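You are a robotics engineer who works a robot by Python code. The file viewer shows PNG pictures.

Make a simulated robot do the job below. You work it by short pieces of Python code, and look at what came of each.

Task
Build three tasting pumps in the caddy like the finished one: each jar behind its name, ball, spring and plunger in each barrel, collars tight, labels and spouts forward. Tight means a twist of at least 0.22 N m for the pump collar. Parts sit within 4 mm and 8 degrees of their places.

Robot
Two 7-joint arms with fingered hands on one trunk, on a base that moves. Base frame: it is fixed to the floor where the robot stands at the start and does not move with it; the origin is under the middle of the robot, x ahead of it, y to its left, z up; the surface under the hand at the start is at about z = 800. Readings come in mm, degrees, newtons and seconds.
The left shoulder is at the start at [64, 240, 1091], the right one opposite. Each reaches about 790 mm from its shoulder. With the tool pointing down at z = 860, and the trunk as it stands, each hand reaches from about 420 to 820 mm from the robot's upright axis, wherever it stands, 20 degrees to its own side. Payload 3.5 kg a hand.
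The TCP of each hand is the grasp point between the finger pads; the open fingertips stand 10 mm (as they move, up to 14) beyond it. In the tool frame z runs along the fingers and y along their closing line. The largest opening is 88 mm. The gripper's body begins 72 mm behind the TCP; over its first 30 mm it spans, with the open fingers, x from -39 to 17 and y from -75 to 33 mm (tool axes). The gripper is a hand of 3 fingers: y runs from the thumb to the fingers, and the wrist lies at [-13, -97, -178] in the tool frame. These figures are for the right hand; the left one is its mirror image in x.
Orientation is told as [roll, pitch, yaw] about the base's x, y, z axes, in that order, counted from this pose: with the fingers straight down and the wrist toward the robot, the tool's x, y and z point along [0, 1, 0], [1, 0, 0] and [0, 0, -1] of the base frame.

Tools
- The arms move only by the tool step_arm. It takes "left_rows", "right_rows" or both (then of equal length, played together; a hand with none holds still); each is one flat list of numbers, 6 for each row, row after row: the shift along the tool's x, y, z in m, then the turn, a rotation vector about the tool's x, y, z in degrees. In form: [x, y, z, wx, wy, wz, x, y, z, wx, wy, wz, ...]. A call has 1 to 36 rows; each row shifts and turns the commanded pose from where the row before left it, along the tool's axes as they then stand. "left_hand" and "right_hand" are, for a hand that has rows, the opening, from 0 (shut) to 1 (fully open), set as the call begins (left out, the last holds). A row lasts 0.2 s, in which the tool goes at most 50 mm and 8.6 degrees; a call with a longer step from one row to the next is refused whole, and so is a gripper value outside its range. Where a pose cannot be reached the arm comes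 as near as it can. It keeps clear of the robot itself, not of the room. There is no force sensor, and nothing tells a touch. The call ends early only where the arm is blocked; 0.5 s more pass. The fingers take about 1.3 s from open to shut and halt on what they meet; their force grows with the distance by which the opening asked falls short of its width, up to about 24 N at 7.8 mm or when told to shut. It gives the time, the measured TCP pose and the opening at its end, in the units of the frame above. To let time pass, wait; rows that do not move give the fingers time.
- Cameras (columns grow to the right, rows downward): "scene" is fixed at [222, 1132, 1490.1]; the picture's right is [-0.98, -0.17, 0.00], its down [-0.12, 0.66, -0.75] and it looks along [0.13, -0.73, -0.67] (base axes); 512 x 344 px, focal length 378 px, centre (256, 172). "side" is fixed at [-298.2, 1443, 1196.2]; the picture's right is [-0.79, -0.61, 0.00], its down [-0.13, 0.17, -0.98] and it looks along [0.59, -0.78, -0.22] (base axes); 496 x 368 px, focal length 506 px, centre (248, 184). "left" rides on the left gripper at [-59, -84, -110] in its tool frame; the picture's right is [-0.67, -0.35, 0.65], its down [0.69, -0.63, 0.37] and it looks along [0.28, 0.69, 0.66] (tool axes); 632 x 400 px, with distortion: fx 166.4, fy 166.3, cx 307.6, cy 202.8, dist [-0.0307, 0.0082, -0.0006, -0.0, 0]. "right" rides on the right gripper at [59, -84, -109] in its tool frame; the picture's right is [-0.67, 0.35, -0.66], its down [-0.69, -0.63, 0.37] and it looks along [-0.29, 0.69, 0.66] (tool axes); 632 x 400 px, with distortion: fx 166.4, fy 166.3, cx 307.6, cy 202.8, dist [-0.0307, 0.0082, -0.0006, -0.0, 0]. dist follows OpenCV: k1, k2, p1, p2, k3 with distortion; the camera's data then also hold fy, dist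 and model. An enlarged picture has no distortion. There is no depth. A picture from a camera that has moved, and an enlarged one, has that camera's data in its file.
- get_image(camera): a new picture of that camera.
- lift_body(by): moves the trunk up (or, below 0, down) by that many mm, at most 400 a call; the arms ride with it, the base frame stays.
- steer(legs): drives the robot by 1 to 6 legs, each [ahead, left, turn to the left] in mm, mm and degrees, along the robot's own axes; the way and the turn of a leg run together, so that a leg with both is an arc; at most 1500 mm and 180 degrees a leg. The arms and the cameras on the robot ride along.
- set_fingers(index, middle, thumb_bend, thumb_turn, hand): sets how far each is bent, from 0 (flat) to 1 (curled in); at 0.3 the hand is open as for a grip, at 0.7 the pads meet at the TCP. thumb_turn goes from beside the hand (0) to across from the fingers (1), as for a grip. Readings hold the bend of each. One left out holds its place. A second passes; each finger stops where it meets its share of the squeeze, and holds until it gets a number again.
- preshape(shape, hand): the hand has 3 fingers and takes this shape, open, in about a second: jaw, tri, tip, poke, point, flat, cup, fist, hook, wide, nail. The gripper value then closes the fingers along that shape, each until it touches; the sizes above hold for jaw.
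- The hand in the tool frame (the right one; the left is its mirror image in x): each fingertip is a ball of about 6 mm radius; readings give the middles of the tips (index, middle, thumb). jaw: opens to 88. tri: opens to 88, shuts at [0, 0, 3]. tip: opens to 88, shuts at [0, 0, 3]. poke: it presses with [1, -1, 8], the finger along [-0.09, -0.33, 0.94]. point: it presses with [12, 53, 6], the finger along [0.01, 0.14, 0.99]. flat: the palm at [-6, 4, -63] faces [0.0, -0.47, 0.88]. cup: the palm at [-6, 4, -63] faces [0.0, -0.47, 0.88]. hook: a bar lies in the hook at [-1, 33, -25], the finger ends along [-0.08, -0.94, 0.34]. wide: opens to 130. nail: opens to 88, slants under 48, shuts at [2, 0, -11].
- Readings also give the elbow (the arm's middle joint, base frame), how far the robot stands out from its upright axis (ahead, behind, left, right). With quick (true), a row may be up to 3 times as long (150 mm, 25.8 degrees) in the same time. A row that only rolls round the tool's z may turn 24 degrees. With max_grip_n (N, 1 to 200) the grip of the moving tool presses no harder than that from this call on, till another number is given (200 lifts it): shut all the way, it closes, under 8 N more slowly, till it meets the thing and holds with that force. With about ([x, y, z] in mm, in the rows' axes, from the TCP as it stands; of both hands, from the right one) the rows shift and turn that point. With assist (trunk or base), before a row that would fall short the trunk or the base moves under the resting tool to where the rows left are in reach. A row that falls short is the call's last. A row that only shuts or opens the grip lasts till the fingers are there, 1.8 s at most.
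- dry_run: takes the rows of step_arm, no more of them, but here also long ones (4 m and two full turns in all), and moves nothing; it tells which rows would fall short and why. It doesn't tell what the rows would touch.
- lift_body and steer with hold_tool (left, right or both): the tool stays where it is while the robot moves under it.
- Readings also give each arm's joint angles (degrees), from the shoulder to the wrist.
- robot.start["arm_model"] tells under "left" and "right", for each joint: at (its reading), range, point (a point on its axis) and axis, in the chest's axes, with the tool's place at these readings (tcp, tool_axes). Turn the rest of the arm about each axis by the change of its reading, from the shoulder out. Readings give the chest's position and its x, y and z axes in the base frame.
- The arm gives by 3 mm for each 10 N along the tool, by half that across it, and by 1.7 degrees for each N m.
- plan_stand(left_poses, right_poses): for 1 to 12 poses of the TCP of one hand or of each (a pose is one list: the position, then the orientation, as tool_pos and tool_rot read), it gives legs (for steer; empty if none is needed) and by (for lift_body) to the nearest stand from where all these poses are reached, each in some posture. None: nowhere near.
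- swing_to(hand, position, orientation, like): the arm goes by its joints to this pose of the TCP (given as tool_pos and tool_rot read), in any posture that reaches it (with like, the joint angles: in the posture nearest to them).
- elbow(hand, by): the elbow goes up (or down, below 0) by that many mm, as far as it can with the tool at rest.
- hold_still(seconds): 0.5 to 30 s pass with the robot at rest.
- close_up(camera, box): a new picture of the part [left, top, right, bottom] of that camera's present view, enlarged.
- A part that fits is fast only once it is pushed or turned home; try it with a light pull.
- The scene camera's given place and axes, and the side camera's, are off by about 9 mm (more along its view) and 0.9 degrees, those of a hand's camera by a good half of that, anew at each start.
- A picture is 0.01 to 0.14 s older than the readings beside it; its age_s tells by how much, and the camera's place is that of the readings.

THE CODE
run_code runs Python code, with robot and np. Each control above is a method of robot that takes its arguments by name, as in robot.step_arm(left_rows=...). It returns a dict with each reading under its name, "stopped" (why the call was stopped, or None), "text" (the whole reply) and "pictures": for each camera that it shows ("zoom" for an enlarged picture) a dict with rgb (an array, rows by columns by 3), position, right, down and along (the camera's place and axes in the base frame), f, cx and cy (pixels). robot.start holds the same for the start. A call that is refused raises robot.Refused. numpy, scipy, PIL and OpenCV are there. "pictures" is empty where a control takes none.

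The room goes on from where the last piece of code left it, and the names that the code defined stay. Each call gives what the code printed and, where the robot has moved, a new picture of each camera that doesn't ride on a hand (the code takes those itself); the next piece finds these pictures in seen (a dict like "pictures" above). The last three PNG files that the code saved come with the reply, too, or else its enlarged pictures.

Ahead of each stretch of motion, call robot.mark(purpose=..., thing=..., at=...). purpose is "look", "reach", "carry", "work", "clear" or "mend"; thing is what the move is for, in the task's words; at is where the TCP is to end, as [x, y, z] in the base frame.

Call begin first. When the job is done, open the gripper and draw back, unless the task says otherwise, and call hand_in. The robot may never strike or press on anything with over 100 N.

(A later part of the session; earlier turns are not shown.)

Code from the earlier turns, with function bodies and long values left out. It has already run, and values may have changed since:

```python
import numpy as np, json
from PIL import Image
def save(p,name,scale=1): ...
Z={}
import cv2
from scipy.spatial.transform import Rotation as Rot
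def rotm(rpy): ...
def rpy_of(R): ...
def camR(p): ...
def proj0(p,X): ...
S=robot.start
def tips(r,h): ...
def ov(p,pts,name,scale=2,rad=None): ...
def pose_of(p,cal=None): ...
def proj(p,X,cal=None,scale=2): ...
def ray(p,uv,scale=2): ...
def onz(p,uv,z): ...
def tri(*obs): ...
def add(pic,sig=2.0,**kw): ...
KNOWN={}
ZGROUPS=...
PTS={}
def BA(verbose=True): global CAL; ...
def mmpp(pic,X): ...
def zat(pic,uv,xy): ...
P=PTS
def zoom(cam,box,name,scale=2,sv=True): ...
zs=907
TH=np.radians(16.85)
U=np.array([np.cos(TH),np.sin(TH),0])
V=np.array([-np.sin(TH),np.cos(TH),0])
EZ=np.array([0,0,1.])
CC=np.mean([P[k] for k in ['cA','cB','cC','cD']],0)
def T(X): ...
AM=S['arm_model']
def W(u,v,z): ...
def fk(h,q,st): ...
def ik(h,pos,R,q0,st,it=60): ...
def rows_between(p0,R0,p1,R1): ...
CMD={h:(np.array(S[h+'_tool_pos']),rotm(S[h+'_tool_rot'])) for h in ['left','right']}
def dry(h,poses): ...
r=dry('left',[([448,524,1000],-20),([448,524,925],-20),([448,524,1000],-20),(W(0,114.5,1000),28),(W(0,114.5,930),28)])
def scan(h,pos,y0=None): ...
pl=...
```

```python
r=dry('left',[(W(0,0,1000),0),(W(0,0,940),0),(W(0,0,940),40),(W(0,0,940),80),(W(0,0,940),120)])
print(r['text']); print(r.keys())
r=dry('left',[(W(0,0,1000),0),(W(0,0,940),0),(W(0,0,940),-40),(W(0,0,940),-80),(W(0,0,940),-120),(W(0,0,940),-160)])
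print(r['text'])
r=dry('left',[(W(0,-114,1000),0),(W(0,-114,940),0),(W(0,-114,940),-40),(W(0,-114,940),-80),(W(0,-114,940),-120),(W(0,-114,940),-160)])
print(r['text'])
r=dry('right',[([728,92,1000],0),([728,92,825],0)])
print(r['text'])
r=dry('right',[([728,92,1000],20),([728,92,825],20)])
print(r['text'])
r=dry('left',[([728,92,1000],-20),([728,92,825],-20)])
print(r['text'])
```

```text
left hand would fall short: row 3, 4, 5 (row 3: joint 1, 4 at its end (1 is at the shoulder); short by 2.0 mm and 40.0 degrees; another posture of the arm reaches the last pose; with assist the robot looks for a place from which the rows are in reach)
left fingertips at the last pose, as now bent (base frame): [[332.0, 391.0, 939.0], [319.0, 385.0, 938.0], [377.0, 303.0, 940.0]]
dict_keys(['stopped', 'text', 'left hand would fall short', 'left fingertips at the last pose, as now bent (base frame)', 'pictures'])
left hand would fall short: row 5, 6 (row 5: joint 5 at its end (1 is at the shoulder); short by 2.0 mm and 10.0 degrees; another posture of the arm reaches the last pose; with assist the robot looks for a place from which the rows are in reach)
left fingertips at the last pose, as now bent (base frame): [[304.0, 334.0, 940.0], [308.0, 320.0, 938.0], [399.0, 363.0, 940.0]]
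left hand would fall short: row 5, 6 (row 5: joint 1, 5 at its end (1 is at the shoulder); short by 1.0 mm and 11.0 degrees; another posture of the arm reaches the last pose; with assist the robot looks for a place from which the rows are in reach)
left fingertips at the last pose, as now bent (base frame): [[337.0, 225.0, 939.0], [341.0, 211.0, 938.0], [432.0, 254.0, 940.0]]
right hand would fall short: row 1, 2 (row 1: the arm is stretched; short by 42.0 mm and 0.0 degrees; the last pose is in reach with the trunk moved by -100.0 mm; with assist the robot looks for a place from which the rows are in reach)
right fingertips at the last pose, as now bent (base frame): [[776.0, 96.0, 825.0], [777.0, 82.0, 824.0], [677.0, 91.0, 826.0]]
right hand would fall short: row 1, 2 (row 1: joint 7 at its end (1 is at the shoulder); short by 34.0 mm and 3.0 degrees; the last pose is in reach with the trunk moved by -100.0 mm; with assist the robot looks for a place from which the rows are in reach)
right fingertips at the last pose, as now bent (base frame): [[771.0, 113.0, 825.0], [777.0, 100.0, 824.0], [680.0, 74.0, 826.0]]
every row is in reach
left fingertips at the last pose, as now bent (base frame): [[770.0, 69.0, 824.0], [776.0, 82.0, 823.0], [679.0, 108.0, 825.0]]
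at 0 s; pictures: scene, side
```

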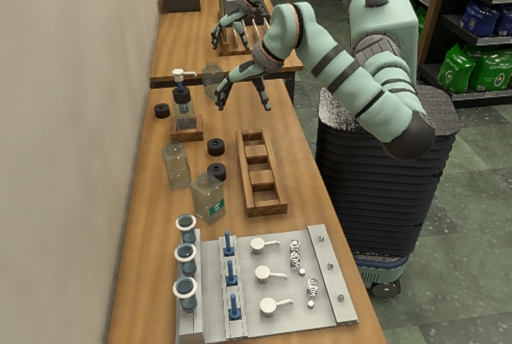

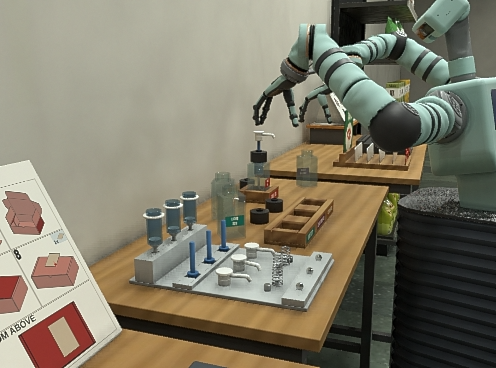

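```python
import time
def rodr(a,th):
    K=np.array([[0,-a[2],a[1]],[a[2],0,-a[0]],[-a[1],a[0],0]]); return np.eye(3)+np.sin(th)*K+(1-np.cos(th))*K@K
_AX={h:np.array(AM[h]['axis'])/np.linalg.norm(AM[h]['axis'],axis=1)[:,None] for h in AM}; _PT={h:np.array(AM[h]['point']) for h in AM}
def fk(h,q,st):
    m=AM[h]; R=np.eye(3); t=np.zeros(3); pts=[]; axs=[]
    for i in range(7):
        a=_AX[h][i]; p=_PT[h][i]; pts.append(R@p+t); axs.append(R@a)
        Ri=rodr(a,np.radians(q[i]-m['at'][i])); t=t+R@(p-Ri@p); R=R@Ri
    C=np.array(st['chest axes']).T; c=np.array(st['chest position'])
    return c+C@(R@np.array(m['tcp'])+t), C@R@np.array(m['tool_axes']).T, np.array(pts)@C.T+c, np.array(axs)@C.T
def ik(h,pos,R,q0,st,it=25):
    q=np.array(q0,float); rg=np.array(AM[h]['range']); lo,hi=rg[:,0]+2,rg[:,1]-2
    for n in range(it):
        p,Rc,pts,ax=fk(h,q,st); e=np.r_[(pos-p)/200,cv2.Rodrigues(R@Rc.T)[0].ravel()]
        if np.linalg.norm(e)<3e-3 and n>3: break
        J=np.r_[np.cross(ax,p-pts).T/200,ax.T]; Jp=J.T@np.linalg.inv(J@J.T+1e-3*np.eye(6))
        g=np.maximum(0,30-(q-lo))-np.maximum(0,30-(hi-q))
        nv=np.linalg.svd(J)[2][-1]
        dq=np.degrees(Jp@e)+(nv*(nv@g)*0.15 if n<4 else 0); dq*=min(1,12/np.abs(dq).max()); q=np.clip(q+dq,lo,hi)
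    return q,np.linalg.norm(e),pts
def stand(u,v,hd,dz=0):
    a=np.radians(hd+0.1); Rz=rodr(EZ,a); b=W(u,v,0)
    return {'chest position':b+Rz@(np.array(S['chest position'])-[3,5.4,0])+[0,0,dz],'chest axes':(Rz@np.array(S['chest axes']).T).T,'b':b,'hd':hd,'Rz':Rz}
def scan(h,pos,st):
    pos=np.array(pos,float); q=np.array(S[h+'_joint angles']); p0,R0_,pts,_=fk(h,q,st); sh=pts[1]
    y0=st['hd']; yb=np.degrees(np.arctan2(pos[1]-sh[1],pos[0]-sh[0]))+(-20 if h=='left' else 0)
    for s in np.linspace(0,1,10): q,e,_=ik(h,p0+(pos-p0)*s,rotm([0,0,y0+(yb-y0)*s]),q,st)
    if e>0.02: return 'no'
    out=[]
    for sg in(-1,1):
        qq=q.copy(); y=yb
        while abs(y-yb)<200:
            q2,e,_=ik(h,pos,rotm([0,0,y+sg*8]),qq,st)
            if e>0.02 or np.abs(q2-qq).max()>35: break
            qq=q2;y+=sg*8
        out.append(round(y))
    return out
t0=time.time()
for sd in [(-440,-100,17),(-440,-40,17),(-470,-100,17)]:
    st=stand(*sd); print(sd)
    print(' L',{k:scan('left',pl[k],st) for k in ['pkR','pkM','pkL','pkR_hi','pkL_hi','soy','ses','f0','f2','f2hi','p2','h0','h2','b0','b2','s0','kA','kB']})
    print(' R',{k:scan('right',pl[k],st) for k in ['pkR','pkM','pkL','vin','kA','kB','kC','ses']})
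print(time.time()-t0)
```

```text
(-440, -100, 17)
 L {'pkR': 'no', 'pkM': 'no', 'pkL': [-70, 42], 'pkR_hi': 'no', 'pkL_hi': [-54, 58], 'soy': 'no', 'ses': 'no', 'f0': 'no', 'f2': 'no', 'f2hi': 'no', 'p2': [-52, 124], 'h0': [-121, 87], 'h2': [-105, 119], 'b0': 'no', 'b2': [-101, 107], 's0': [-122, 86], 'kA': 'no', 'kB': 'no'}
 R {'pkR': [-151, 81], 'pkM': [-139, 85], 'pkL': [-27, 85], 'vin': [-198, 34], 'kA': [-102, 74], 'kB': [-43, 69], 'kC': [-49, 23], 'ses': [0, 48]}
(-440, -40, 17)
 L {'pkR': 'no', 'pkM': 'no', 'pkL': [-79, 9], 'pkR_hi': 'no', 'pkL_hi': [-63, 25], 'soy': 'no', 'ses': 'no', 'f0': 'no', 'f2': [19, 27], 'f2hi': [3, 43], 'p2': [-2, 86], 'h0': [-64, 56], 'h2': [-103, 105], 'b0': 'no', 'b2': [-163, 93], 's0': [-187, 69], 'kA': 'no', 'kB': 'no'}
 R {'pkR': [-159, 73], 'pkM': [-145, 87], 'pkL': [-63, 89], 'vin': [-205, 19], 'kA': [-164, 68], 'kB': [-73, 71], 'kC': [-46, 18], 'ses': [-21, 51]}
(-470, -100, 17)
 L {'pkR': 'no', 'pkM': 'no', 'pkL': [-62, 34], 'pkR_hi': 'no', 'pkL_hi': [-54, 50], 'soy': 'no', 'ses': 'no', 'f0': 'no', 'f2': 'no', 'f2hi': 'no', 'p2': [26, 34], 'h0': [-114, 86], 'h2': [-74, 118], 'b0': [-179, 77], 'b2': [-96, 112], 's0': [-116, 84], 'kA': 'no', 'kB': 'no'}
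 R {'pkR': [-153, 79], 'pkM': [-94, 82], 'pkL': [-21, 83], 'vin': [-197, 27], 'kA': [-79, 65], 'kB': [-29, 67], 'kC': [-25, 15], 'ses': 'no'}
12.3410165309906
at 0 s; pictures: none, as the robot has not moved
```

```python
import re
def emu(st,p,yaw):
    if st is None: return np.array(p,float),yaw
    return np.array([3,5.4,0])+st['Rz'].T@(np.array(p,float)-st['b']), yaw-st['hd']-0.1
def dscan(h,pos,st,y0,sg,n=14,step=15):
    ps=[emu(st,np.array(pos)+[0,0,60],y0)]+[emu(st,pos,y0+sg*step*i) for i in range(n)]
    r=dry(h,ps); t=r['text'].split('\n')[0]
    if 'every row' in t: return y0+sg*step*(n-1),''
    m=re.search(r'\(row (\d+): ([^;(]*)',t); k=int(m.group(1))
    return (y0+sg*step*(k-3) if k>2 else 'no'), m.group(2).replace('at its end','').strip()
t0=time.time()
for sd in [(-440,-100,17),(-480,-120,17)]:
    st=stand(*sd); print(sd)
    for k in ['pkR','pkM','pkL','pkR_hi','f2hi','b0']:
        y0={'f2hi':30,'b0':17}.get(k,-20)
        print(' L',k,dscan('left',pl[k],st,y0,-1),dscan('left',pl[k],st,y0,1))
    for k in ['pkR','pkM','vin','kC']:
        y0={'vin':0,'kC':10}.get(k,30)
        print(' R',k,dscan('right',pl[k],st,y0,-1),dscan('right',pl[k],st,y0,1))
print(time.time()-t0)
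```

```text
(-440, -100, 17)
 L pkR ('no', 'the arm would meet the other arm') ('no', 'the arm would meet the other arm')
 L pkM ('no', 'the arm would meet the other arm') ('no', 'the arm would meet the other arm')
 L pkL (-110, 'joint 5') (70, 'the arm would meet the other arm')
 L pkR_hi ('no', 'the arm would meet the other arm') ('no', 'the arm would meet the other arm')
 L f2hi (0, 'the arm is stretched') (105, 'the arm is stretched')
 L b0 (-178, '') (77, 'joint 1, 7')
 R pkR (-165, '') (225, '')
 R pkM (-60, "the arm would meet the robot's body") (195, "the arm would meet the robot's body")
 R vin (-195, '') (30, 'joint 7')
 R kC (-50, 'the arm is stretched') (25, 'joint 7')
(-480, -120, 17)
 L pkR ('no', 'the arm would meet the other arm') ('no', 'the arm would meet the other arm')
 L pkM (-125, 'joint 5') (10, 'the arm would meet the other arm')
 L pkL (-110, 'joint 5') (100, 'the arm would meet the other arm')
 L pkR_hi ('no', 'the arm would meet the other arm') ('no', 'the arm would meet the other arm')
 L f2hi ('no', 'the arm is stretched') ('no', 'the arm is stretched')
 L b0 (-178, '') (212, '')
 R pkR (-165, '') (225, '')
 R pkM (-30, "the arm would meet the robot's body") (75, 'joint 7')
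 R vin (-165, 'joint 3, 6') (30, 'joint 7')
 R kC (-5, 'the arm is stretched') (10, 'joint 7')
23.820289373397827
at 0 s; pictures: scene, side
```

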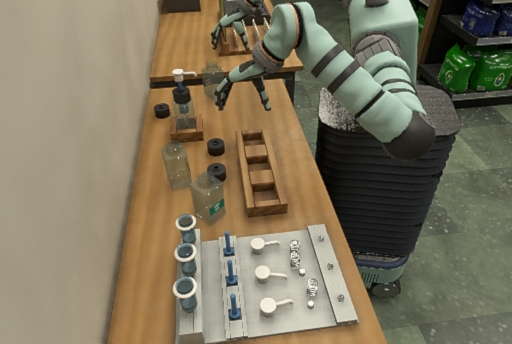

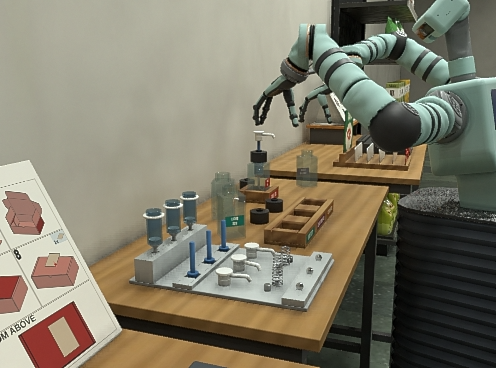

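```python
def mkrows(h,poses):
    p,R=CMD[h]; rows=[]
    for q,rpy in poses:
        if np.isscalar(rpy): rpy=[0,0,rpy]
        R1=rotm(rpy) if np.ndim(rpy)==1 else rpy
        q=np.array(q,float); rows+=rows_between(p,R,q,R1); p,R=q,R1
    return [float(x) for x in rows]
def dry2(st,**kw):
    n=max(len(v) for v in kw.values()); a={}
    for h,ps in kw.items():
        ps=[emu(st,*x) for x in ps]; ps=ps+[ps[-1]]*(n-len(ps)); a[h+'_rows']=mkrows(h,ps)
    r=robot.dry_run(**a); return ' | '.join(l for l in r['text'].split('\n') if 'fingertips' not in l)
PARK={'right':(W(20,-400,1050),10),'left':(W(-20,380,1080),20)}
def dscan(h,pos,st,y0,sg,n=14,step=15):
    o='left' if h=='right' else 'right'
    here=(st['b']+st['Rz']@(CMD[h][0]-[3,5.4,0]),st['hd']) if st else (CMD[h][0],0)
    ps=[here,(np.array(pos)+[0,0,60],y0)]+[(pos,y0+sg*step*i) for i in range(n)]
    t=dry2(st,**{h:ps,o:[PARK[o]]})
    if 'every row' in t: return y0+sg*step*(n-1),''
    m=re.search(r'\(row (\d+): ([^;(]*)',t); k=int(m.group(1))
    return (y0+sg*step*(k-4) if k>3 else 'no%d'%k), m.group(2).replace('at its end','').strip()
for sd in [(-440,-100,17),(-440,-140,17),(-430,-140,10)]:
    st=stand(*sd); print(sd)
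    for k in ['pkR','pkM','pkL','pkR_hi','f2hi','h0','h2','ses','kB']:
        y0={'f2hi':35,'b0':17}.get(k,-20)
        print(' L',k,dscan('left',pl[k],st,y0,-1),dscan('left',pl[k],st,y0,1))
    for k in ['pkM','pkL','kA','kB','kC','ses']:
        y0={'vin':0,'kC':10}.get(k,30)
        print(' R',k,dscan('right',pl[k],st,y0,-1),dscan('right',pl[k],st,y0,1))
```

```text
(-440, -100, 17)
 L pkR (-140, 'joint 5') (85, "the arm would meet the robot's body")
 L pkM (-125, 'joint 5') (100, 'joint 5, 7')
 L pkL (-110, 'joint 5') (100, 'joint 3, 7')
 L pkR_hi (-110, 'joint 5') (85, 'joint 5, 7')
 L f2hi (-10, 'the arm is stretched') (110, 'the arm is stretched')
 L h0 (-125, 'joint 5') (175, '')
 L h2 (-110, 'joint 4, 5, 6') (175, '')
 L ses (-80, 'the arm is stretched') (100, 'the arm is stretched')
 L kB (-155, 'joint 5, 6') (115, 'joint 3, 5, 7')
 R pkM (-60, "the arm would meet the robot's body") (195, "the arm would meet the robot's body")
 R pkL (15, "the arm would meet the robot's body") (90, 'joint 7')
 R kA (-105, 'the arm is stretched') (165, 'the arm is stretched')
 R kB (-30, "the arm would meet the robot's body") (75, 'joint 7')
 R kC (-50, 'the arm is stretched') (25, 'joint 7')
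 R ses (0, "the arm would meet the robot's body") (45, 'joint 7')
(-440, -140, 17)
 L pkR (-140, 'joint 5') (100, 'joint 5, 7')
 L pkM (-125, 'joint 5') (100, 'joint 3, 7')
 L pkL (-110, 'joint 5') (85, 'joint 3, 7')
 L pkR_hi (-110, 'joint 5') (85, 'joint 5, 7')
 L f2hi (5, 'the arm is stretched') (95, 'the arm is stretched')
 L h0 (-110, 'joint 5') (175, '')
 L h2 (-65, 'the arm is stretched') (175, '')
 L ses (-80, 'the arm is stretched') (115, 'the arm is stretched')
 L kB (-155, 'joint 5') (115, 'joint 3, 7')
 R pkM (-15, "the arm would meet the robot's body") (90, 'joint 7')
 R pkL ('no2', "the arm would meet the robot's body") ('no2', "the arm would meet the robot's body")
 R kA (-75, 'the arm is stretched') (150, 'the arm is stretched')
 R kB (-15, "the arm would meet the robot's body") (75, 'joint 7')
 R kC (-35, 'the arm is stretched') (25, 'joint 7')
 R ses (30, "the arm would meet the robot's body") (45, 'joint 7')
(-430, -140, 10)
 L pkR (-140, 'joint 5') (100, 'joint 5, 7')
 L pkM (-125, 'joint 5') (40, 'joint 1, 2')
 L pkL (-110, 'joint 5') (85, 'joint 2, 7')
 L pkR_hi (-110, 'joint 5') (85, 'joint 5, 7')
 L f2hi (5, 'the arm is stretched') (125, 'the arm is stretched')
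 L h0 (-110, 'joint 5') (175, '')
 L h2 (-80, 'the arm is stretched') (175, '')
 L ses (-95, 'joint 4') (130, 'joint 7')
 L kB (-155, 'joint 5') (100, 'joint 3, 7')
 R pkM (0, "the arm would meet the robot's body") (90, 'joint 7')
 R pkL ('no2', "the arm would meet the robot's body") ('no2', "the arm would meet the robot's body")
 R kA (-45, "the arm would meet the robot's body") (135, 'the arm is stretched')
 R kB (15, "the arm would meet the robot's body") (60, 'joint 7')
 R kC (-20, 'the arm is stretched') (25, 'joint 7')
 R ses ('no2', "the arm would meet the robot's body") ('no2', "the arm would meet the robot's body")
at 0 s; pictures: scene, side
```

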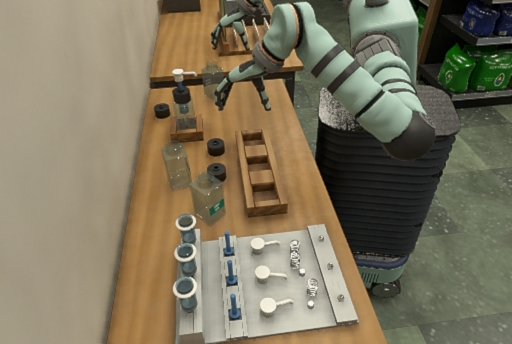

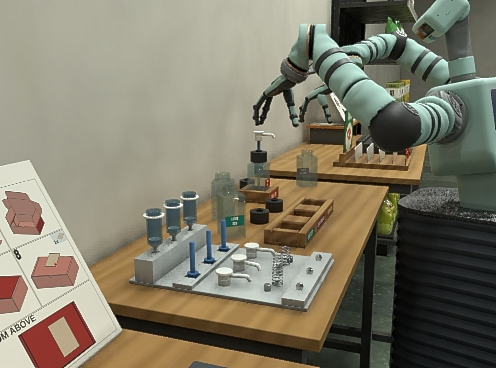

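```python
rng=np.random.default_rng(0)
def allsol(h,pos,yaw,st,n=40):
    rg=np.array(AM[h]['range']); out=[]
    for i in range(n):
        q0=np.array(S[h+'_joint angles'])+rng.normal(0,50,7); q0=np.clip(q0,rg[:,0]+5,rg[:,1]-5)
        q,e,pts=ik(h,np.array(pos,float),rotm([0,0,yaw]),q0,st,60)
        if e<0.01: out.append(np.r_[q,pts[3]].round())
    return np.array(sorted(out,key=lambda a:(np.sign(a[5]),a[-1])))
print(allsol('right',[581,-57,920],90,S))
print(dscan('right',pl['vin'],None,0,1),dscan('right',pl['vin'],None,0,-1))
```

```text
[[ 125.   39. -133.   73. -162.  -53.  -72.  369. -274. 1231.]
 [ 125.   39. -133.   73. -162.  -53.  -72.  369. -274. 1231.]
 [ 125.   39. -133.   73. -162.  -53.  -72.  369. -274. 1231.]
 [ 125.   39. -133.   73. -162.  -53.  -72.  369. -274. 1231.]
 [ 125.   39. -133.   73. -162.  -53.  -72.  369. -274. 1231.]
 [ 126.   39. -134.   73. -160.  -53.  -73.  369. -271. 1233.]
 [ 127.   38. -135.   73. -158.  -54.  -75.  368. -268. 1235.]
 [ 130.   33. -145.   73. -144.  -56.  -82.  365. -243. 1247.]
 [  69.   17.  -10.   72. -162.  128.   85.  362. -256.  961.]
 [  70.   20.  -13.   72. -156.  124.   89.  364. -267.  966.]
 [ 121.   42. -124.   73.  -22.   54.   86.  372. -292. 1217.]
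 [ 127.   37. -137.   73.   -5.   54.   76.  368. -265. 1237.]
 [ 130.   33. -145.   73.    7.   56.   68.  365. -243. 1247.]]
(45, 'joint 7') (-120, 'the arm is stretched')
at 0 s; pictures: scene, side
```

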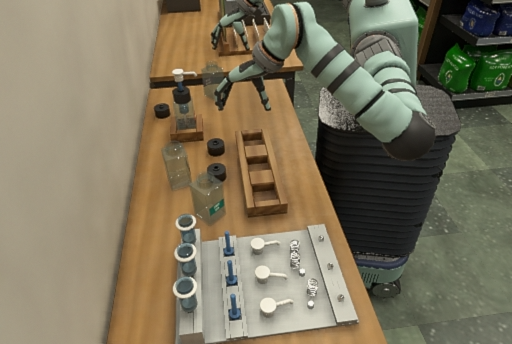

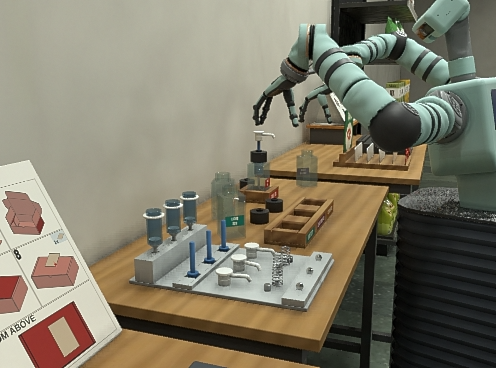

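```python
for sd in [(-440,-80,17),(-440,-60,17),(-455,-70,17),(-440,-80,24),(-440,-100,24),(-440,-100,30)]:
    st=stand(*sd); print(sd)
    for k in ['pkM','kC']:
        y0={'vin':0,'kC':10}.get(k,10)
        print(' R',k,dscan('right',pl[k],st,y0,-1,step=10),dscan('right',pl[k],st,y0,1))
    for k in ['pkR','pkM','pkL','b0']:
        y0={'f2hi':35,'b0':17}.get(k,-20)
        print(' L',k,dscan('left',pl[k],st,y0,-1),dscan('left',pl[k],st,y0,1))
```

```text
(-440, -80, 17)
 R pkM (-120, '') (205, '')
 R kC (-50, 'the arm is stretched') (25, 'joint 7')
 L pkR (-140, 'joint 5') (70, "the arm would meet the robot's body")
 L pkM (-125, 'joint 5') (100, 'joint 5, 7')
 L pkL (-110, 'joint 5') (100, 'joint 3, 7')
 L b0 ('no2', 'joint 1, 4') ('no2', 'joint 1, 4')
(-440, -60, 17)
 R pkM (-120, '') (205, '')
 R kC (-50, 'the arm is stretched') (25, 'joint 7')
 L pkR (-140, 'joint 5') (70, "the arm would meet the robot's body")
 L pkM (-140, 'joint 5') (100, 'joint 5, 7')
 L pkL (-125, 'joint 5') (100, 'joint 3, 7')
 L b0 ('no2', 'joint 4') ('no2', 'joint 4')
(-455, -70, 17)
 R pkM (-120, '') (205, '')
 R kC (-40, 'the arm is stretched') (10, 'joint 7')
 L pkR (-140, 'joint 5') (70, "the arm would meet the robot's body")
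 L pkM (-125, 'joint 5') (100, 'joint 5, 7')
 L pkL (-110, 'joint 5') (100, 'joint 3, 7')
 L b0 (-178, '') (62, 'joint 1, 7')
(-440, -80, 24)
 R pkM (-120, '') (205, '')
 R kC (-70, 'the arm is stretched') (25, 'joint 7')
 L pkR (-140, 'joint 5') (55, "the arm would meet the robot's body")
 L pkM (-125, 'joint 5') (100, 'joint 5, 7')
 L pkL (-110, 'joint 5') (115, 'joint 3, 7')
 L b0 (-178, '') (77, 'joint 1, 7')
(-440, -100, 24)
 R pkM (-120, '') (205, '')
 R kC (-70, 'the arm is stretched') (25, 'joint 7')
 L pkR (-140, 'joint 5') (70, "the arm would meet the robot's body")
 L pkM (-125, 'joint 5') (100, 'joint 5, 7')
 L pkL (-110, 'joint 5') (115, 'joint 3, 7')
 L b0 (-178, '') (107, "the arm would meet the robot's body")
(-440, -100, 30)
 R pkM (-120, '') (205, '')
 R kC (-80, 'the arm is stretched') (25, 'joint 7')
 L pkR (-140, 'joint 5') (55, "the arm would meet the robot's body")
 L pkM (-125, 'joint 5') (100, "the arm would meet the robot's body")
 L pkL (-110, 'joint 5') (115, 'joint 3, 5, 7')
 L b0 (-178, '') (107, "the arm would meet the robot's body")
at 0 s; pictures: scene, side
```

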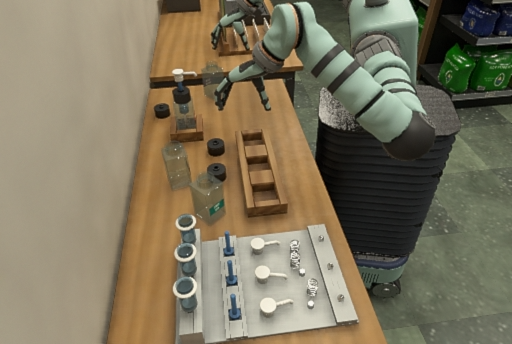

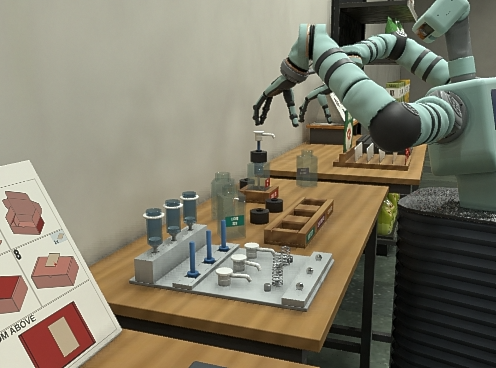

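```python
def circ(c,r,n=48,ax=None):
    a=np.linspace(0,2*np.pi,n+1); c=np.array(c,float)
    if ax is None: e1,e2=np.array([1.,0,0]),np.array([0,1.,0])
    else:
        ax=np.array(ax,float)/np.linalg.norm(ax); e1=np.cross([0,1,0],ax); e1/=np.linalg.norm(e1); e2=np.cross(ax,e1)
    return c+r*(np.outer(np.cos(a),e1)+np.outer(np.sin(a),e2))
def sq(c,w,ang,w2=None):
    w2=w2 or w; a=np.radians(ang); e1=np.array([np.cos(a),np.sin(a),0]); e2=np.array([-np.sin(a),np.cos(a),0])
    return np.array([np.array(c)+e1*w/2*i+e2*w2/2*j for i,j in [(1,1),(1,-1),(-1,-1),(-1,1),(1,1)]])
def draw(pic,curves,name=None,scale=2,balls=(),col=(255,0,0)):
    p=Z[pic]; im=cv2.resize(np.ascontiguousarray(p['rgb']),None,fx=scale,fy=scale,interpolation=cv2.INTER_CUBIC)
    for c in curves:
        uv=proj(p,c,scale=scale)-0.5
        cv2.polylines(im,[np.round(uv*16).astype(np.int32)],False,col,1,cv2.LINE_AA,4)
    for X,r in balls:
        uv=proj(p,X,scale=scale)[0]-0.5; cv2.circle(im,tuple(np.round(uv*16).astype(int).tolist()),int(r/mmpp(pic,X)*scale/2*16),(0,255,255),1,cv2.LINE_AA,4)
    Image.fromarray(im).save((name or pic)+'.png')
def jarw(xy,ang,z0=802):
    x,y=xy[:2]; return [sq([x,y,z0],55,ang),sq([x,y,z0+107],57,ang),circ([x,y,z0+127],20.75),circ([x,y,z0+127],16.5)]
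JAR={'soy':([448.6,524.1],-31.8),'ses':([561.6,417.5],-57.6),'vin':([581.2,-58.3],-31.2)}
pk=[sq(W(0,v,z),w,16.85) for v in(-114.5,0,114.5) for z,w in((810,58),(837,64))]
allj=sum([jarw(*JAR[k]) for k in JAR],[])
draw('c_jars',allj); draw('c_vin',allj); draw('l_caddy',pk+allj)
```

```text
at 0 s; pictures: c_jars.png, c_vin.png, l_caddy.png
```

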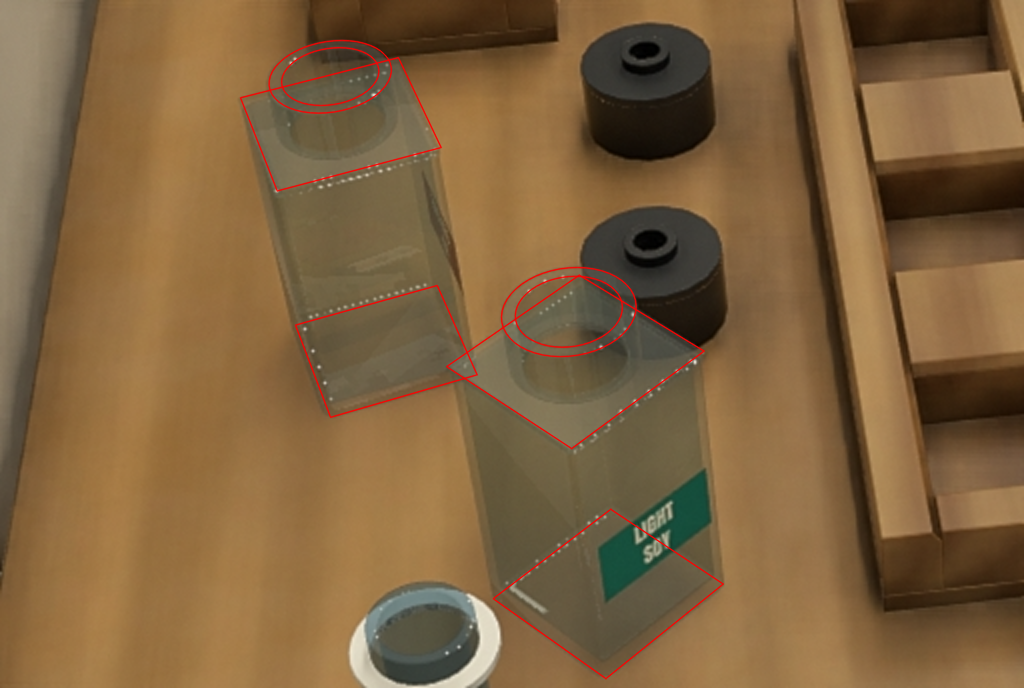

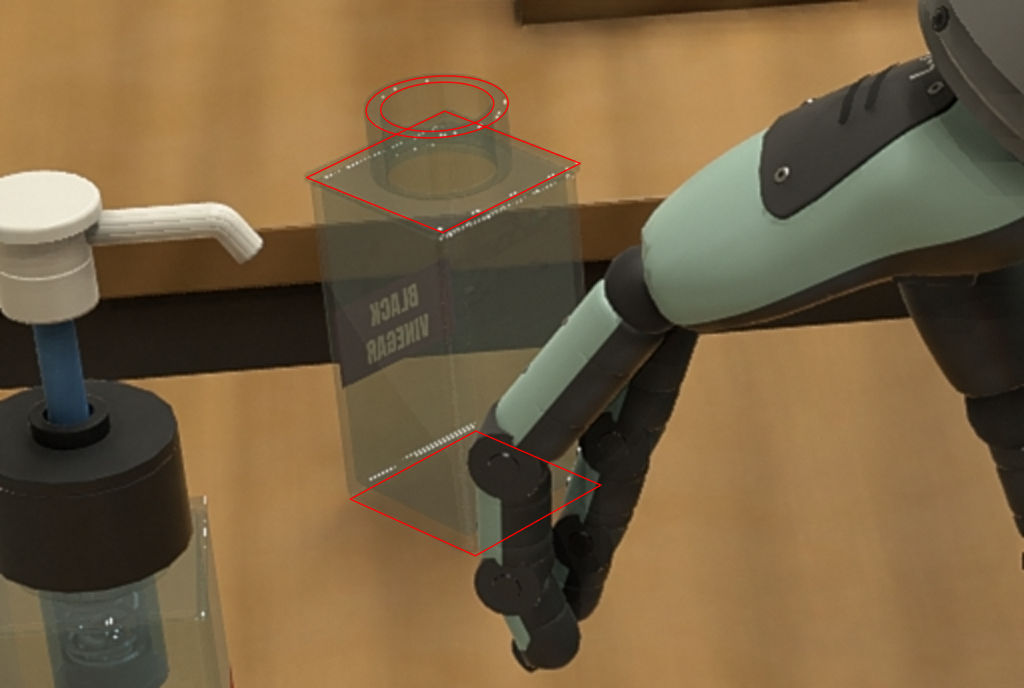

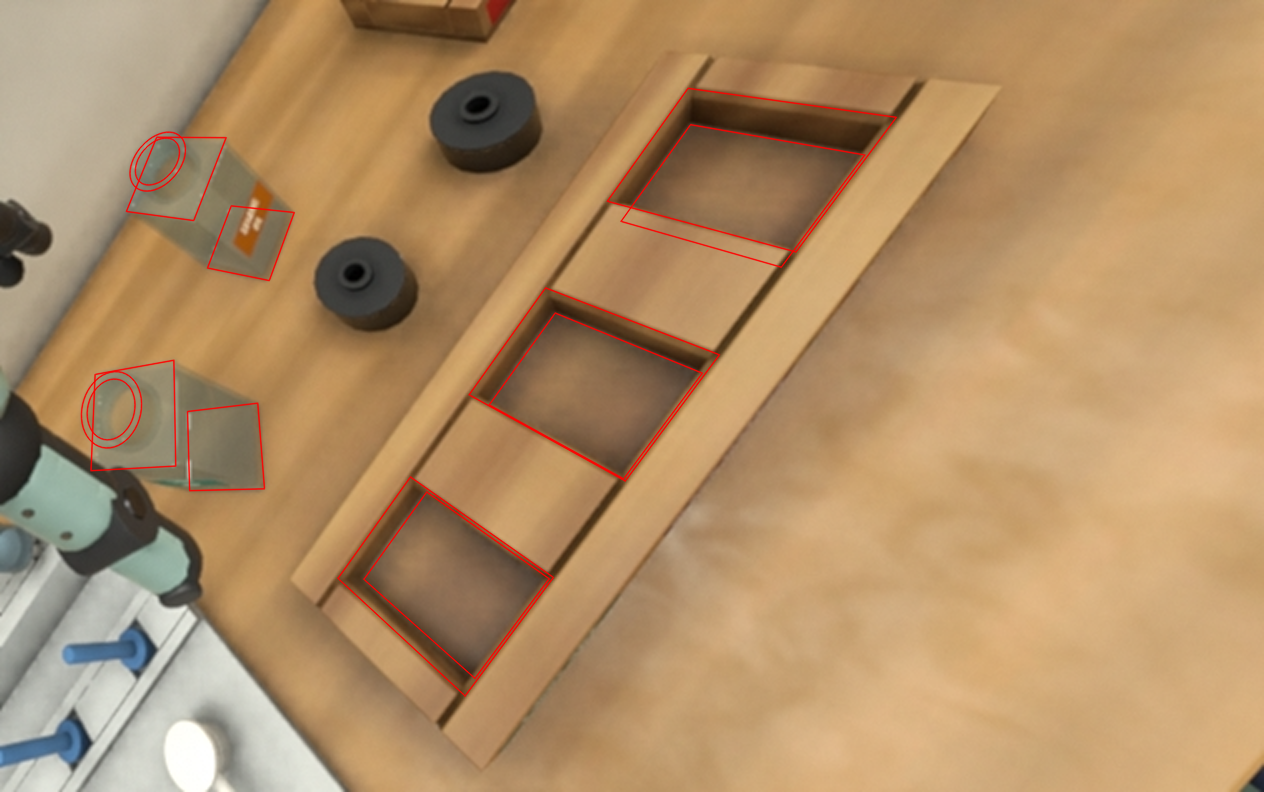

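```python
ST=dict(S); LOG=[]
def upd(r):
    global ST
    if 'left_tool_pos' in r or 'right_tool_pos' in r: ST={**ST,**{k:v for k,v in r.items() if k!='pictures'}}
    return r
def cur(h): return np.array(ST[h+'_tool_pos'],float),np.array(ST[h+'_tool_rot'],float)
CM={h:np.r_[cur(h)] for h in ['left','right']}   # commanded pose: xyz + rpy
def show(h):
    p,a=cur(h); e=np.r_[p,a]-CM[h]; e[3:]=(e[3:]+180)%360-180
    print(h,'t',ST['clock'],'stop',ST['stopped'],'pos',p,'T',T(p),'rot',a,'err',e.round(1),'w',ST[h+'_width'],'tips',ST[h+'_fingertips'],'q',np.round(ST[h+'_joint angles']),'elb',np.round(ST[h+'_elbow']))
def traj(start,wps,w=2.0,wmax=7.5):
    K=[np.array(start,float)]; t=[0.]
    for wp in wps:
        pos,a=wp[0],wp[1]; v=wp[2] if len(wp)>2 else 40; wm=wp[3] if len(wp)>3 else wmax
        a=K[-1][3:] if a is None else (np.array([0,0,a],float) if np.isscalar(a) else np.array(a,float))
        k=np.r_[np.array(pos,float),a]; d=k-K[-1]
        t.append(t[-1]+max(np.linalg.norm(d[:3])/v,np.linalg.norm(d[3:])/wm,1e-3)); K.append(k)
    K=np.array(K); t=np.array(t); n=max(1,int(np.ceil(t[-1]+w-1e-6))); t=t*(max(n-w,0.01))/t[-1]
    out=[]
    for i in range(1,n+1):
        s=i-np.linspace(0,w,21); out.append([np.interp(s,t,K[:,j]).mean() for j in range(6)])
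    out[-1]=K[-1]; return np.array(out)
def torows(start,tr):
    p,R=start[:3],rotm(start[3:]); rows=[]
    for k in tr:
        R1=rotm(k[3:]); rows+=rows_between(p,R,k[:3],R1); p,R=k[:3],R1
    return [float(x) for x in rows]
def move(left=None,right=None,lo=None,ro=None,grip=None,test=False,w=2.0,quiet=False,pre=0,post=0):
    trs={h:traj(CM[h],x,w) for h,x in(('left',left),('right',right)) if x is not None}
    if pre: trs={h:np.r_[np.tile(CM[h],(pre,1)),t] for h,t in trs.items()}
    n=max(len(t) for t in trs.values())+post
    trs={h:np.r_[t,np.tile(t[-1],(n-len(t),1))] for h,t in trs.items()}
    if n>36: raise ValueError('too many rows %d'%n)
    a={h+'_rows':torows(CM[h],t) for h,t in trs.items()}
    d=robot.dry_run(**a)
    if test or 'every row' not in d['text']:
        print(n,'rows;',d['text'].split('\n')[0:2])
        if test: return
        raise RuntimeError('not in reach')
    if lo is not None: a['left_hand']=float(np.clip(lo/88,0,1))
    if ro is not None: a['right_hand']=float(np.clip(ro/88,0,1))
    if grip is not None: a['max_grip_n']=grip
    r=upd(robot.step_arm(**a))
    for h,t in trs.items():
        CM[h]=t[-1].copy()
        if not quiet or r['stopped']: show(h)
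    LOG.append(dict(ST))
    if r['stopped']: print(r['text']); raise RuntimeError('stopped')
    return r
def hand(h,wd,grip=None,quiet=False):
    a={h+'_rows':[0.]*6,h+'_hand':float(np.clip(wd/88,0,1))}
    if grip is not None: a['max_grip_n']=grip
    r=upd(robot.step_arm(**a)); LOG.append(dict(ST))
    if not quiet: show(h)
    return r
def tcp_for(h,xy,z,yaw,off=None):
    if off is None: off=[-1 if h=='right' else 1,0,0]
    p=np.array([xy[0],xy[1],z],float)-rotm([0,0,yaw])@np.array(off,float); return p
def mark(purpose,thing,at): robot.mark(purpose=purpose,thing=thing,at=[round(float(x),1) for x in at])
def look(cam,X,size,name,sv=True):
    # enlarged picture of about size mm round the point X
    if cam in('scene','side'): p=dict(S['pictures'][cam])
    else: p=dict(robot.get_image(camera=cam)['pictures'][cam])
    p['cam']=cam; p.pop('_R',None); uv=proj(p,X,scale=1)[0]; t,R=pose_of(p); H,Wd=p['rgb'].shape[:2]
    hh=max(size/2*p['f']/((np.array(X)-t)@R[:,2]),H/12); ww=hh*Wd/H
    ww=min(ww,Wd/2); hh=min(hh,H/2); u=np.clip(uv[0],ww,Wd-ww); v=np.clip(uv[1],hh,H-hh)
    return zoom(cam,[u-ww,v-hh,u+ww,v+hh],name,sv=sv)
def tipb(h): return [(x,6) for x in tips(ST,h)]
g=tcp_for('right',JAR['vin'][0],927,42)
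mark('reach','black vinegar jar',g)
r=move(right=[(g+[0,0,55],42,30),(g,42,15)],ro=64)
print(r['text'])
```

```text
right t 3.3 stop None pos [580.6 -58.2 928.1] T [  99.2 -453.8  928.1] rot [-0.3 -0.1 42.2] err [ 0.1 -0.6  1.1 -0.3 -0.1  0.2] w 64.6 tips [[4.6, 36.8, 3.6], [-9.6, 38.4, 2.8], [0.4, -37.8, 3.0]] q [ 104.   55.  -88.   98. -112.   52. -164.] elb [ 358. -369. 1162.]
clock: 3.3
left_tool_pos: [364.8, 451.0, 1078.3]
left_tool_rot: [-0.1, 0.0, 0.0]
left_width: 87.7
left_shape: jaw
left_bend: [0.3, 0.3, 0.3, 0.97]
left_fingertips: [[-4.9, 48.7, 1.8], [9.1, 50.0, 2.8], [-0.2, -50.3, 1.1]]
left_joint angles: [-22.1, 84.5, 69.7, 120.2, 127.5, -107.3, 55.9]
left_elbow: [41.5, 540.8, 1099.9]
right_tool_pos: [580.6, -58.2, 928.1]
right_tool_rot: [-0.3, -0.1, 42.2]
right_width: 64.6
right_shape: jaw
right_bend: [0.41, 0.41, 0.41, 0.99]
right_fingertips: [[4.6, 36.8, 3.6], [-9.6, 38.4, 2.8], [0.4, -37.8, 3.0]]
right_joint angles: [103.8, 55.3, -88.0, 97.7, -111.6, 51.6, -164.0]
right_elbow: [357.7, -369.2, 1162.0]
right joints allow a turn about the tool's z of: [160.0, 0.0]
trunk travel left (down, up): [-175.0, 280.0]
robot x, y, heading: [3.0, 5.4, -0.1]
stands out: [637.0, 230.0, 605.0, 440.0]
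chest position: [35.0, 0.3, 1094.3]
chest axes: [[0.9781, -0.0002, -0.2079], [0.0, 1.0, -0.0011], [0.2079, 0.0011, 0.9781]]
at 3 s; pictures: scene, side
```

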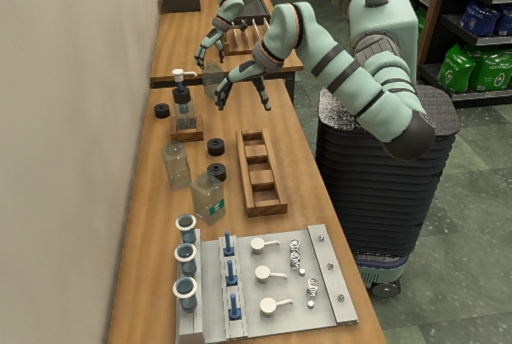

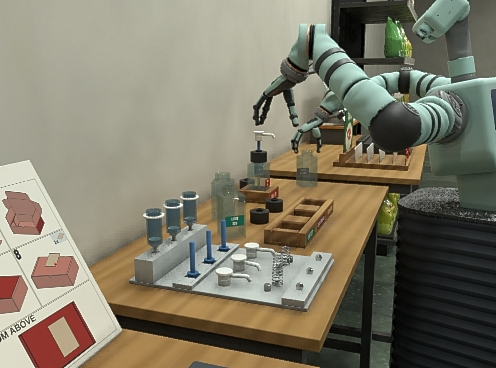

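```python
X=[581,-58,915]
look('scene',X,110,'c1',sv=False); draw('c1',jarw(*JAR['vin']),balls=tipb('right'))
look('side',X,110,'s1',sv=False); draw('s1',jarw(*JAR['vin']),balls=tipb('right'))
look('right',[581,-58,890],170,'r1',sv=False); draw('r1',jarw(*JAR['vin']),balls=tipb('right'))
TIP1=tips(ST,'right')
```

```text
at 3 s; pictures: c1.png, s1.png, r1.png
```

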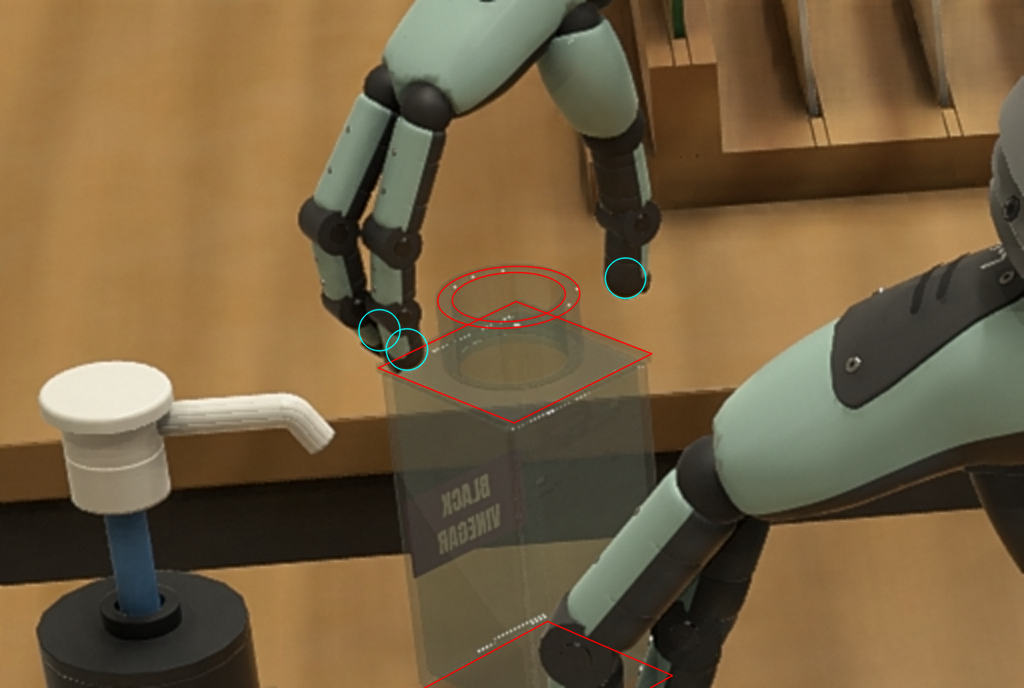

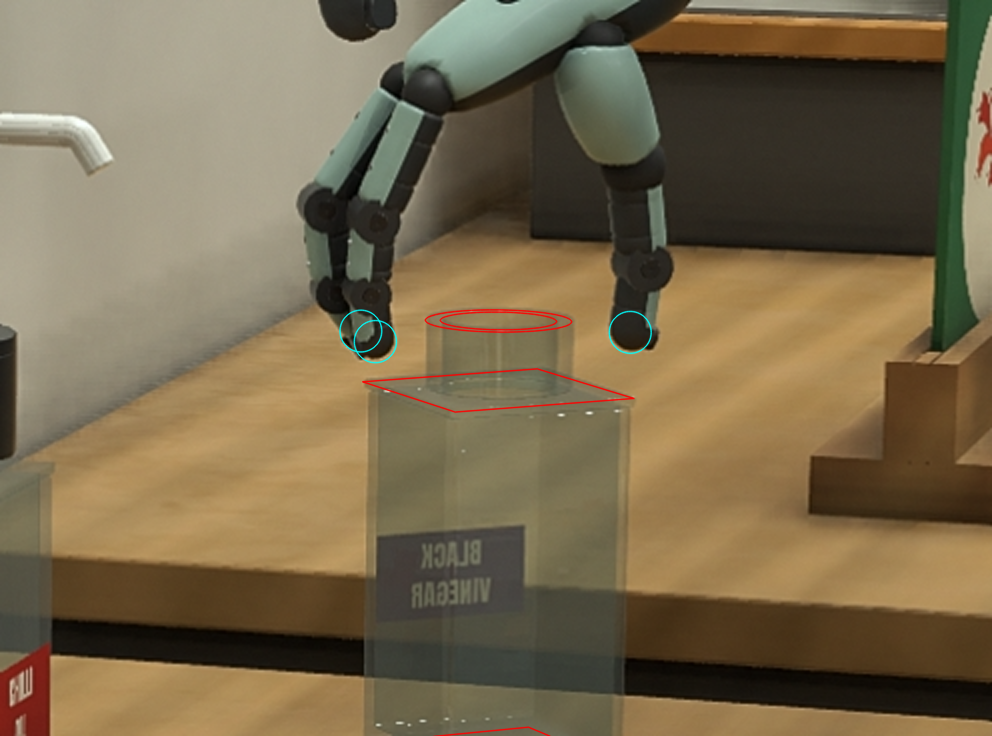

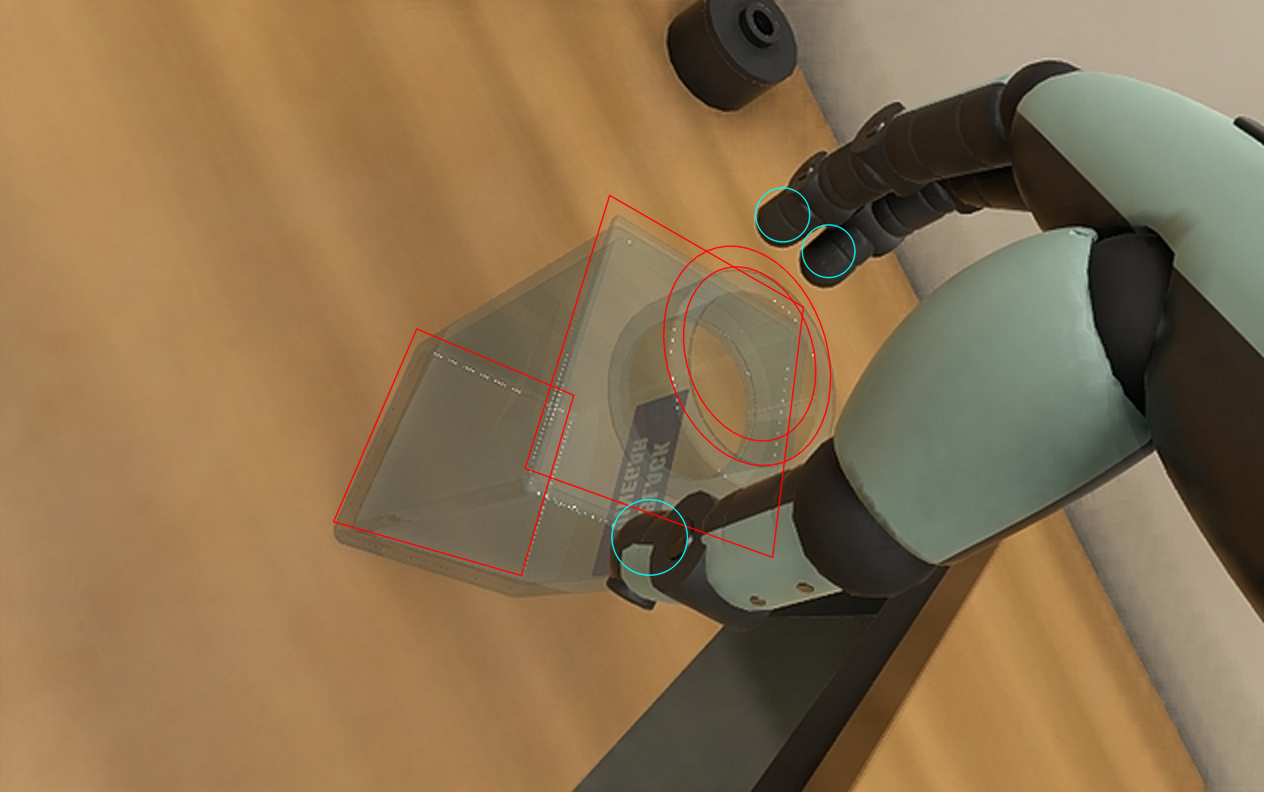

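```python
add('c_vin',v0=(304,177),v1=(441,232),v2=(580,163),vn=(436,105))
add('s_vin',v0=(337,243),v1=(420,274),v2=(604,260),vn=(470,184))
add('r1',4,v1=(614,213),v2=(525,488),vn=(750,377),kC=(761,20))
for t,x in zip('imt',TIP1): KNOWN['R1'+t]=(x,0.7)
add('r1',4,R1i=(781,221),R1m=(826,259)); add('r1',8,R1t=(646,543))
add('c1',3,R1i=(405,350),R1t=(625,277)); add('s1',3,R1i=(374,340),R1t=(630,331))
ZGROUPS.append(['v0','v1','v2'])
BA()
```

```text
cost 29.948627018656598 312 138
scene [ -1.16  -0.9  -15.99   0.88   0.04   1.35] [1.71 1.56 3.13 0.09 0.11 0.15]
side [ 1.85 -1.93 -0.82 -0.03  0.2   0.42] [2.   1.62 4.3  0.07 0.08 0.15]
left [ 1.93  2.   -2.31  0.02  0.13 -0.06] [0.96 0.93 0.9  0.16 0.18 0.1 ]
right [-0.86 -7.33 -6.24 -0.34 -0.11 -0.41] [0.78 0.93 1.02 0.21 0.2  0.18]
Li [ 413.5  445.8 1076.6] [0.6 0.6 0.6]
Lm [ 414.9  460.2 1075.3] [0.5 0.6 0.5]
Lt [ 314.9  451.3 1076.7] [0.6 0.6 0.5]
R1i [605.  -30.3 924.4] [0.5 0.6 0.5]
R1m [615.5 -39.9 925.3] [0.7 0.6 0.6]
R1t [552.3 -83.4 925.1] [0.5 0.6 0.5]
Ri [ 525.8   80.9 1045.6] [0.6 0.6 0.5]
Rm [ 526.3   67.1 1044.2] [0.7 0.6 0.7]
Rt [ 426.7   75.3 1046.4] [0.5 0.6 0.6]
b0 [174.5 580.9 826. ] [1.3 1.4 1.1]
b1 [152.9 652.3 826. ] [1.4 1.5 1.1]
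b2 [131.3 724.4 826. ] [1.5 1.6 1.1]
cA [354.2 519.5 836.2] [1.  1.  0.9]
cAb [354.3 519.5 801.3] [1. 1. 1.]
cB [259.  490.2 836.3] [1.  1.  0.9]
cBb [259.1 490.2 801.2] [1.  1.1 1. ]
cC [353.8 174.8 836.2] [0.7 1.  0.8]
cD [449.2 204.  836.2] [0.8 0.9 0.8]
f0 [451.9 663.7 928.6] [1.1 1.4 0.9]
f1 [430.3 735.7 928.7] [1.1 1.5 0.9]
f2 [409.  807.4 928.7] [1.2 1.6 1. ]
h0 [312.9 622.8 835.8] [1.1 1.2 1. ]
h1 [291.6 694.5 835.8] [1.2 1.4 1. ]
h2 [270.1 765.9 835.9] [1.3 1.5 1. ]
kA [495.9 267.1 836.6] [0.8 0.8 0.8]
kB [465.7 382.2 836.6] [0.9 1.1 0.8]
kC [729.3  90.8 836.5] [1.2 1.3 0.8]
mA [643.1 247.  836.2] [1.6 1.2 0.9]
mB [549.1 218.  836.2] [1.2 1.  0.9]
mC [578.  123.4 836.2] [1.3 1.2 0.9]
mh [ 610.9  185.2 1015. ] [0.9 0.8 0.7]
p0 [375.4 640.7 883.5] [1.1 1.3 0.9]
p1 [353.8 712.6 883.5] [1.1 1.5 0.9]
p2 [332.6 784.1 883.5] [1.2 1.6 1. ]
v0 [621.7 -51.9 908. ] [1.  1.6 0.7]
v1 [573.4 -21.4 908. ] [0.8 0.9 0.6]
v2 [542.5 -70.5 908.1] [0.7 0.8 0.6]
vn [582.3 -62.1 927.7] [0.8 0.9 0.7]
[('l_caddy', 'cD', array([-4.7,  0.6])), ('s_vin', 'v1', array([3.3, 0.1]))]
at 3 s; pictures: none, as the robot has not moved
```

```python
P=PTS; CC=np.mean([P[k] for k in ['cA','cB','cC','cD']],0); CC[2]=0; ZT=801.3
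JAR['vin']=([582.3,-61.8],-31.5)
def bias(h):
    p,a=cur(h); e=np.r_[p,a]-CM[h]; e[3:]=(e[3:]+180)%360-180; return e
g=tcp_for('right',JAR['vin'][0],921.5,42)-bias('right')[:3]
move(right=[(g,42,10)],w=1)
hand('right',0)
G_VIN=np.r_[cur('right')]
look('side',[581,-58,890],150,'s1',sv=False); draw('s1',jarw(*JAR['vin'],ZT),balls=tipb('right'))
look('right',[581,-58,890],170,'r1b',sv=False); draw('r1b',jarw(*JAR['vin'],ZT),balls=tipb('right'))
Z['s1_a']=Z['s1']
```

```text
right t 4.1 stop None pos [581.3 -61.7 921.3] T [  99.  -457.1  921.3] rot [-0.3 -0.1 42.2] err [-0.3 -1.3  0.9 -0.3 -0.1  0.2] w 64.6 tips [[4.6, 36.8, 3.6], [-9.6, 38.4, 2.8], [0.4, -37.8, 3.0]] q [ 103.   56.  -88.   98. -112.   51. -164.] elb [ 361. -372. 1160.]
right t 6.5 stop None pos [580.2 -60.9 922.7] T [  98.1 -456.1  922.7] rot [-0.3 -0.1 42.2] err [-1.4 -0.5  2.3 -0.3 -0.1  0.2] w 29.4 tips [[6.0, 21.3, 3.0], [-8.6, 21.3, 4.2], [0.6, -23.7, 1.3]] q [ 103.   56.  -88.   98. -112.   51. -164.] elb [ 361. -372. 1160.]
at 7 s; pictures: scene, side, s1.png, r1b.png
```

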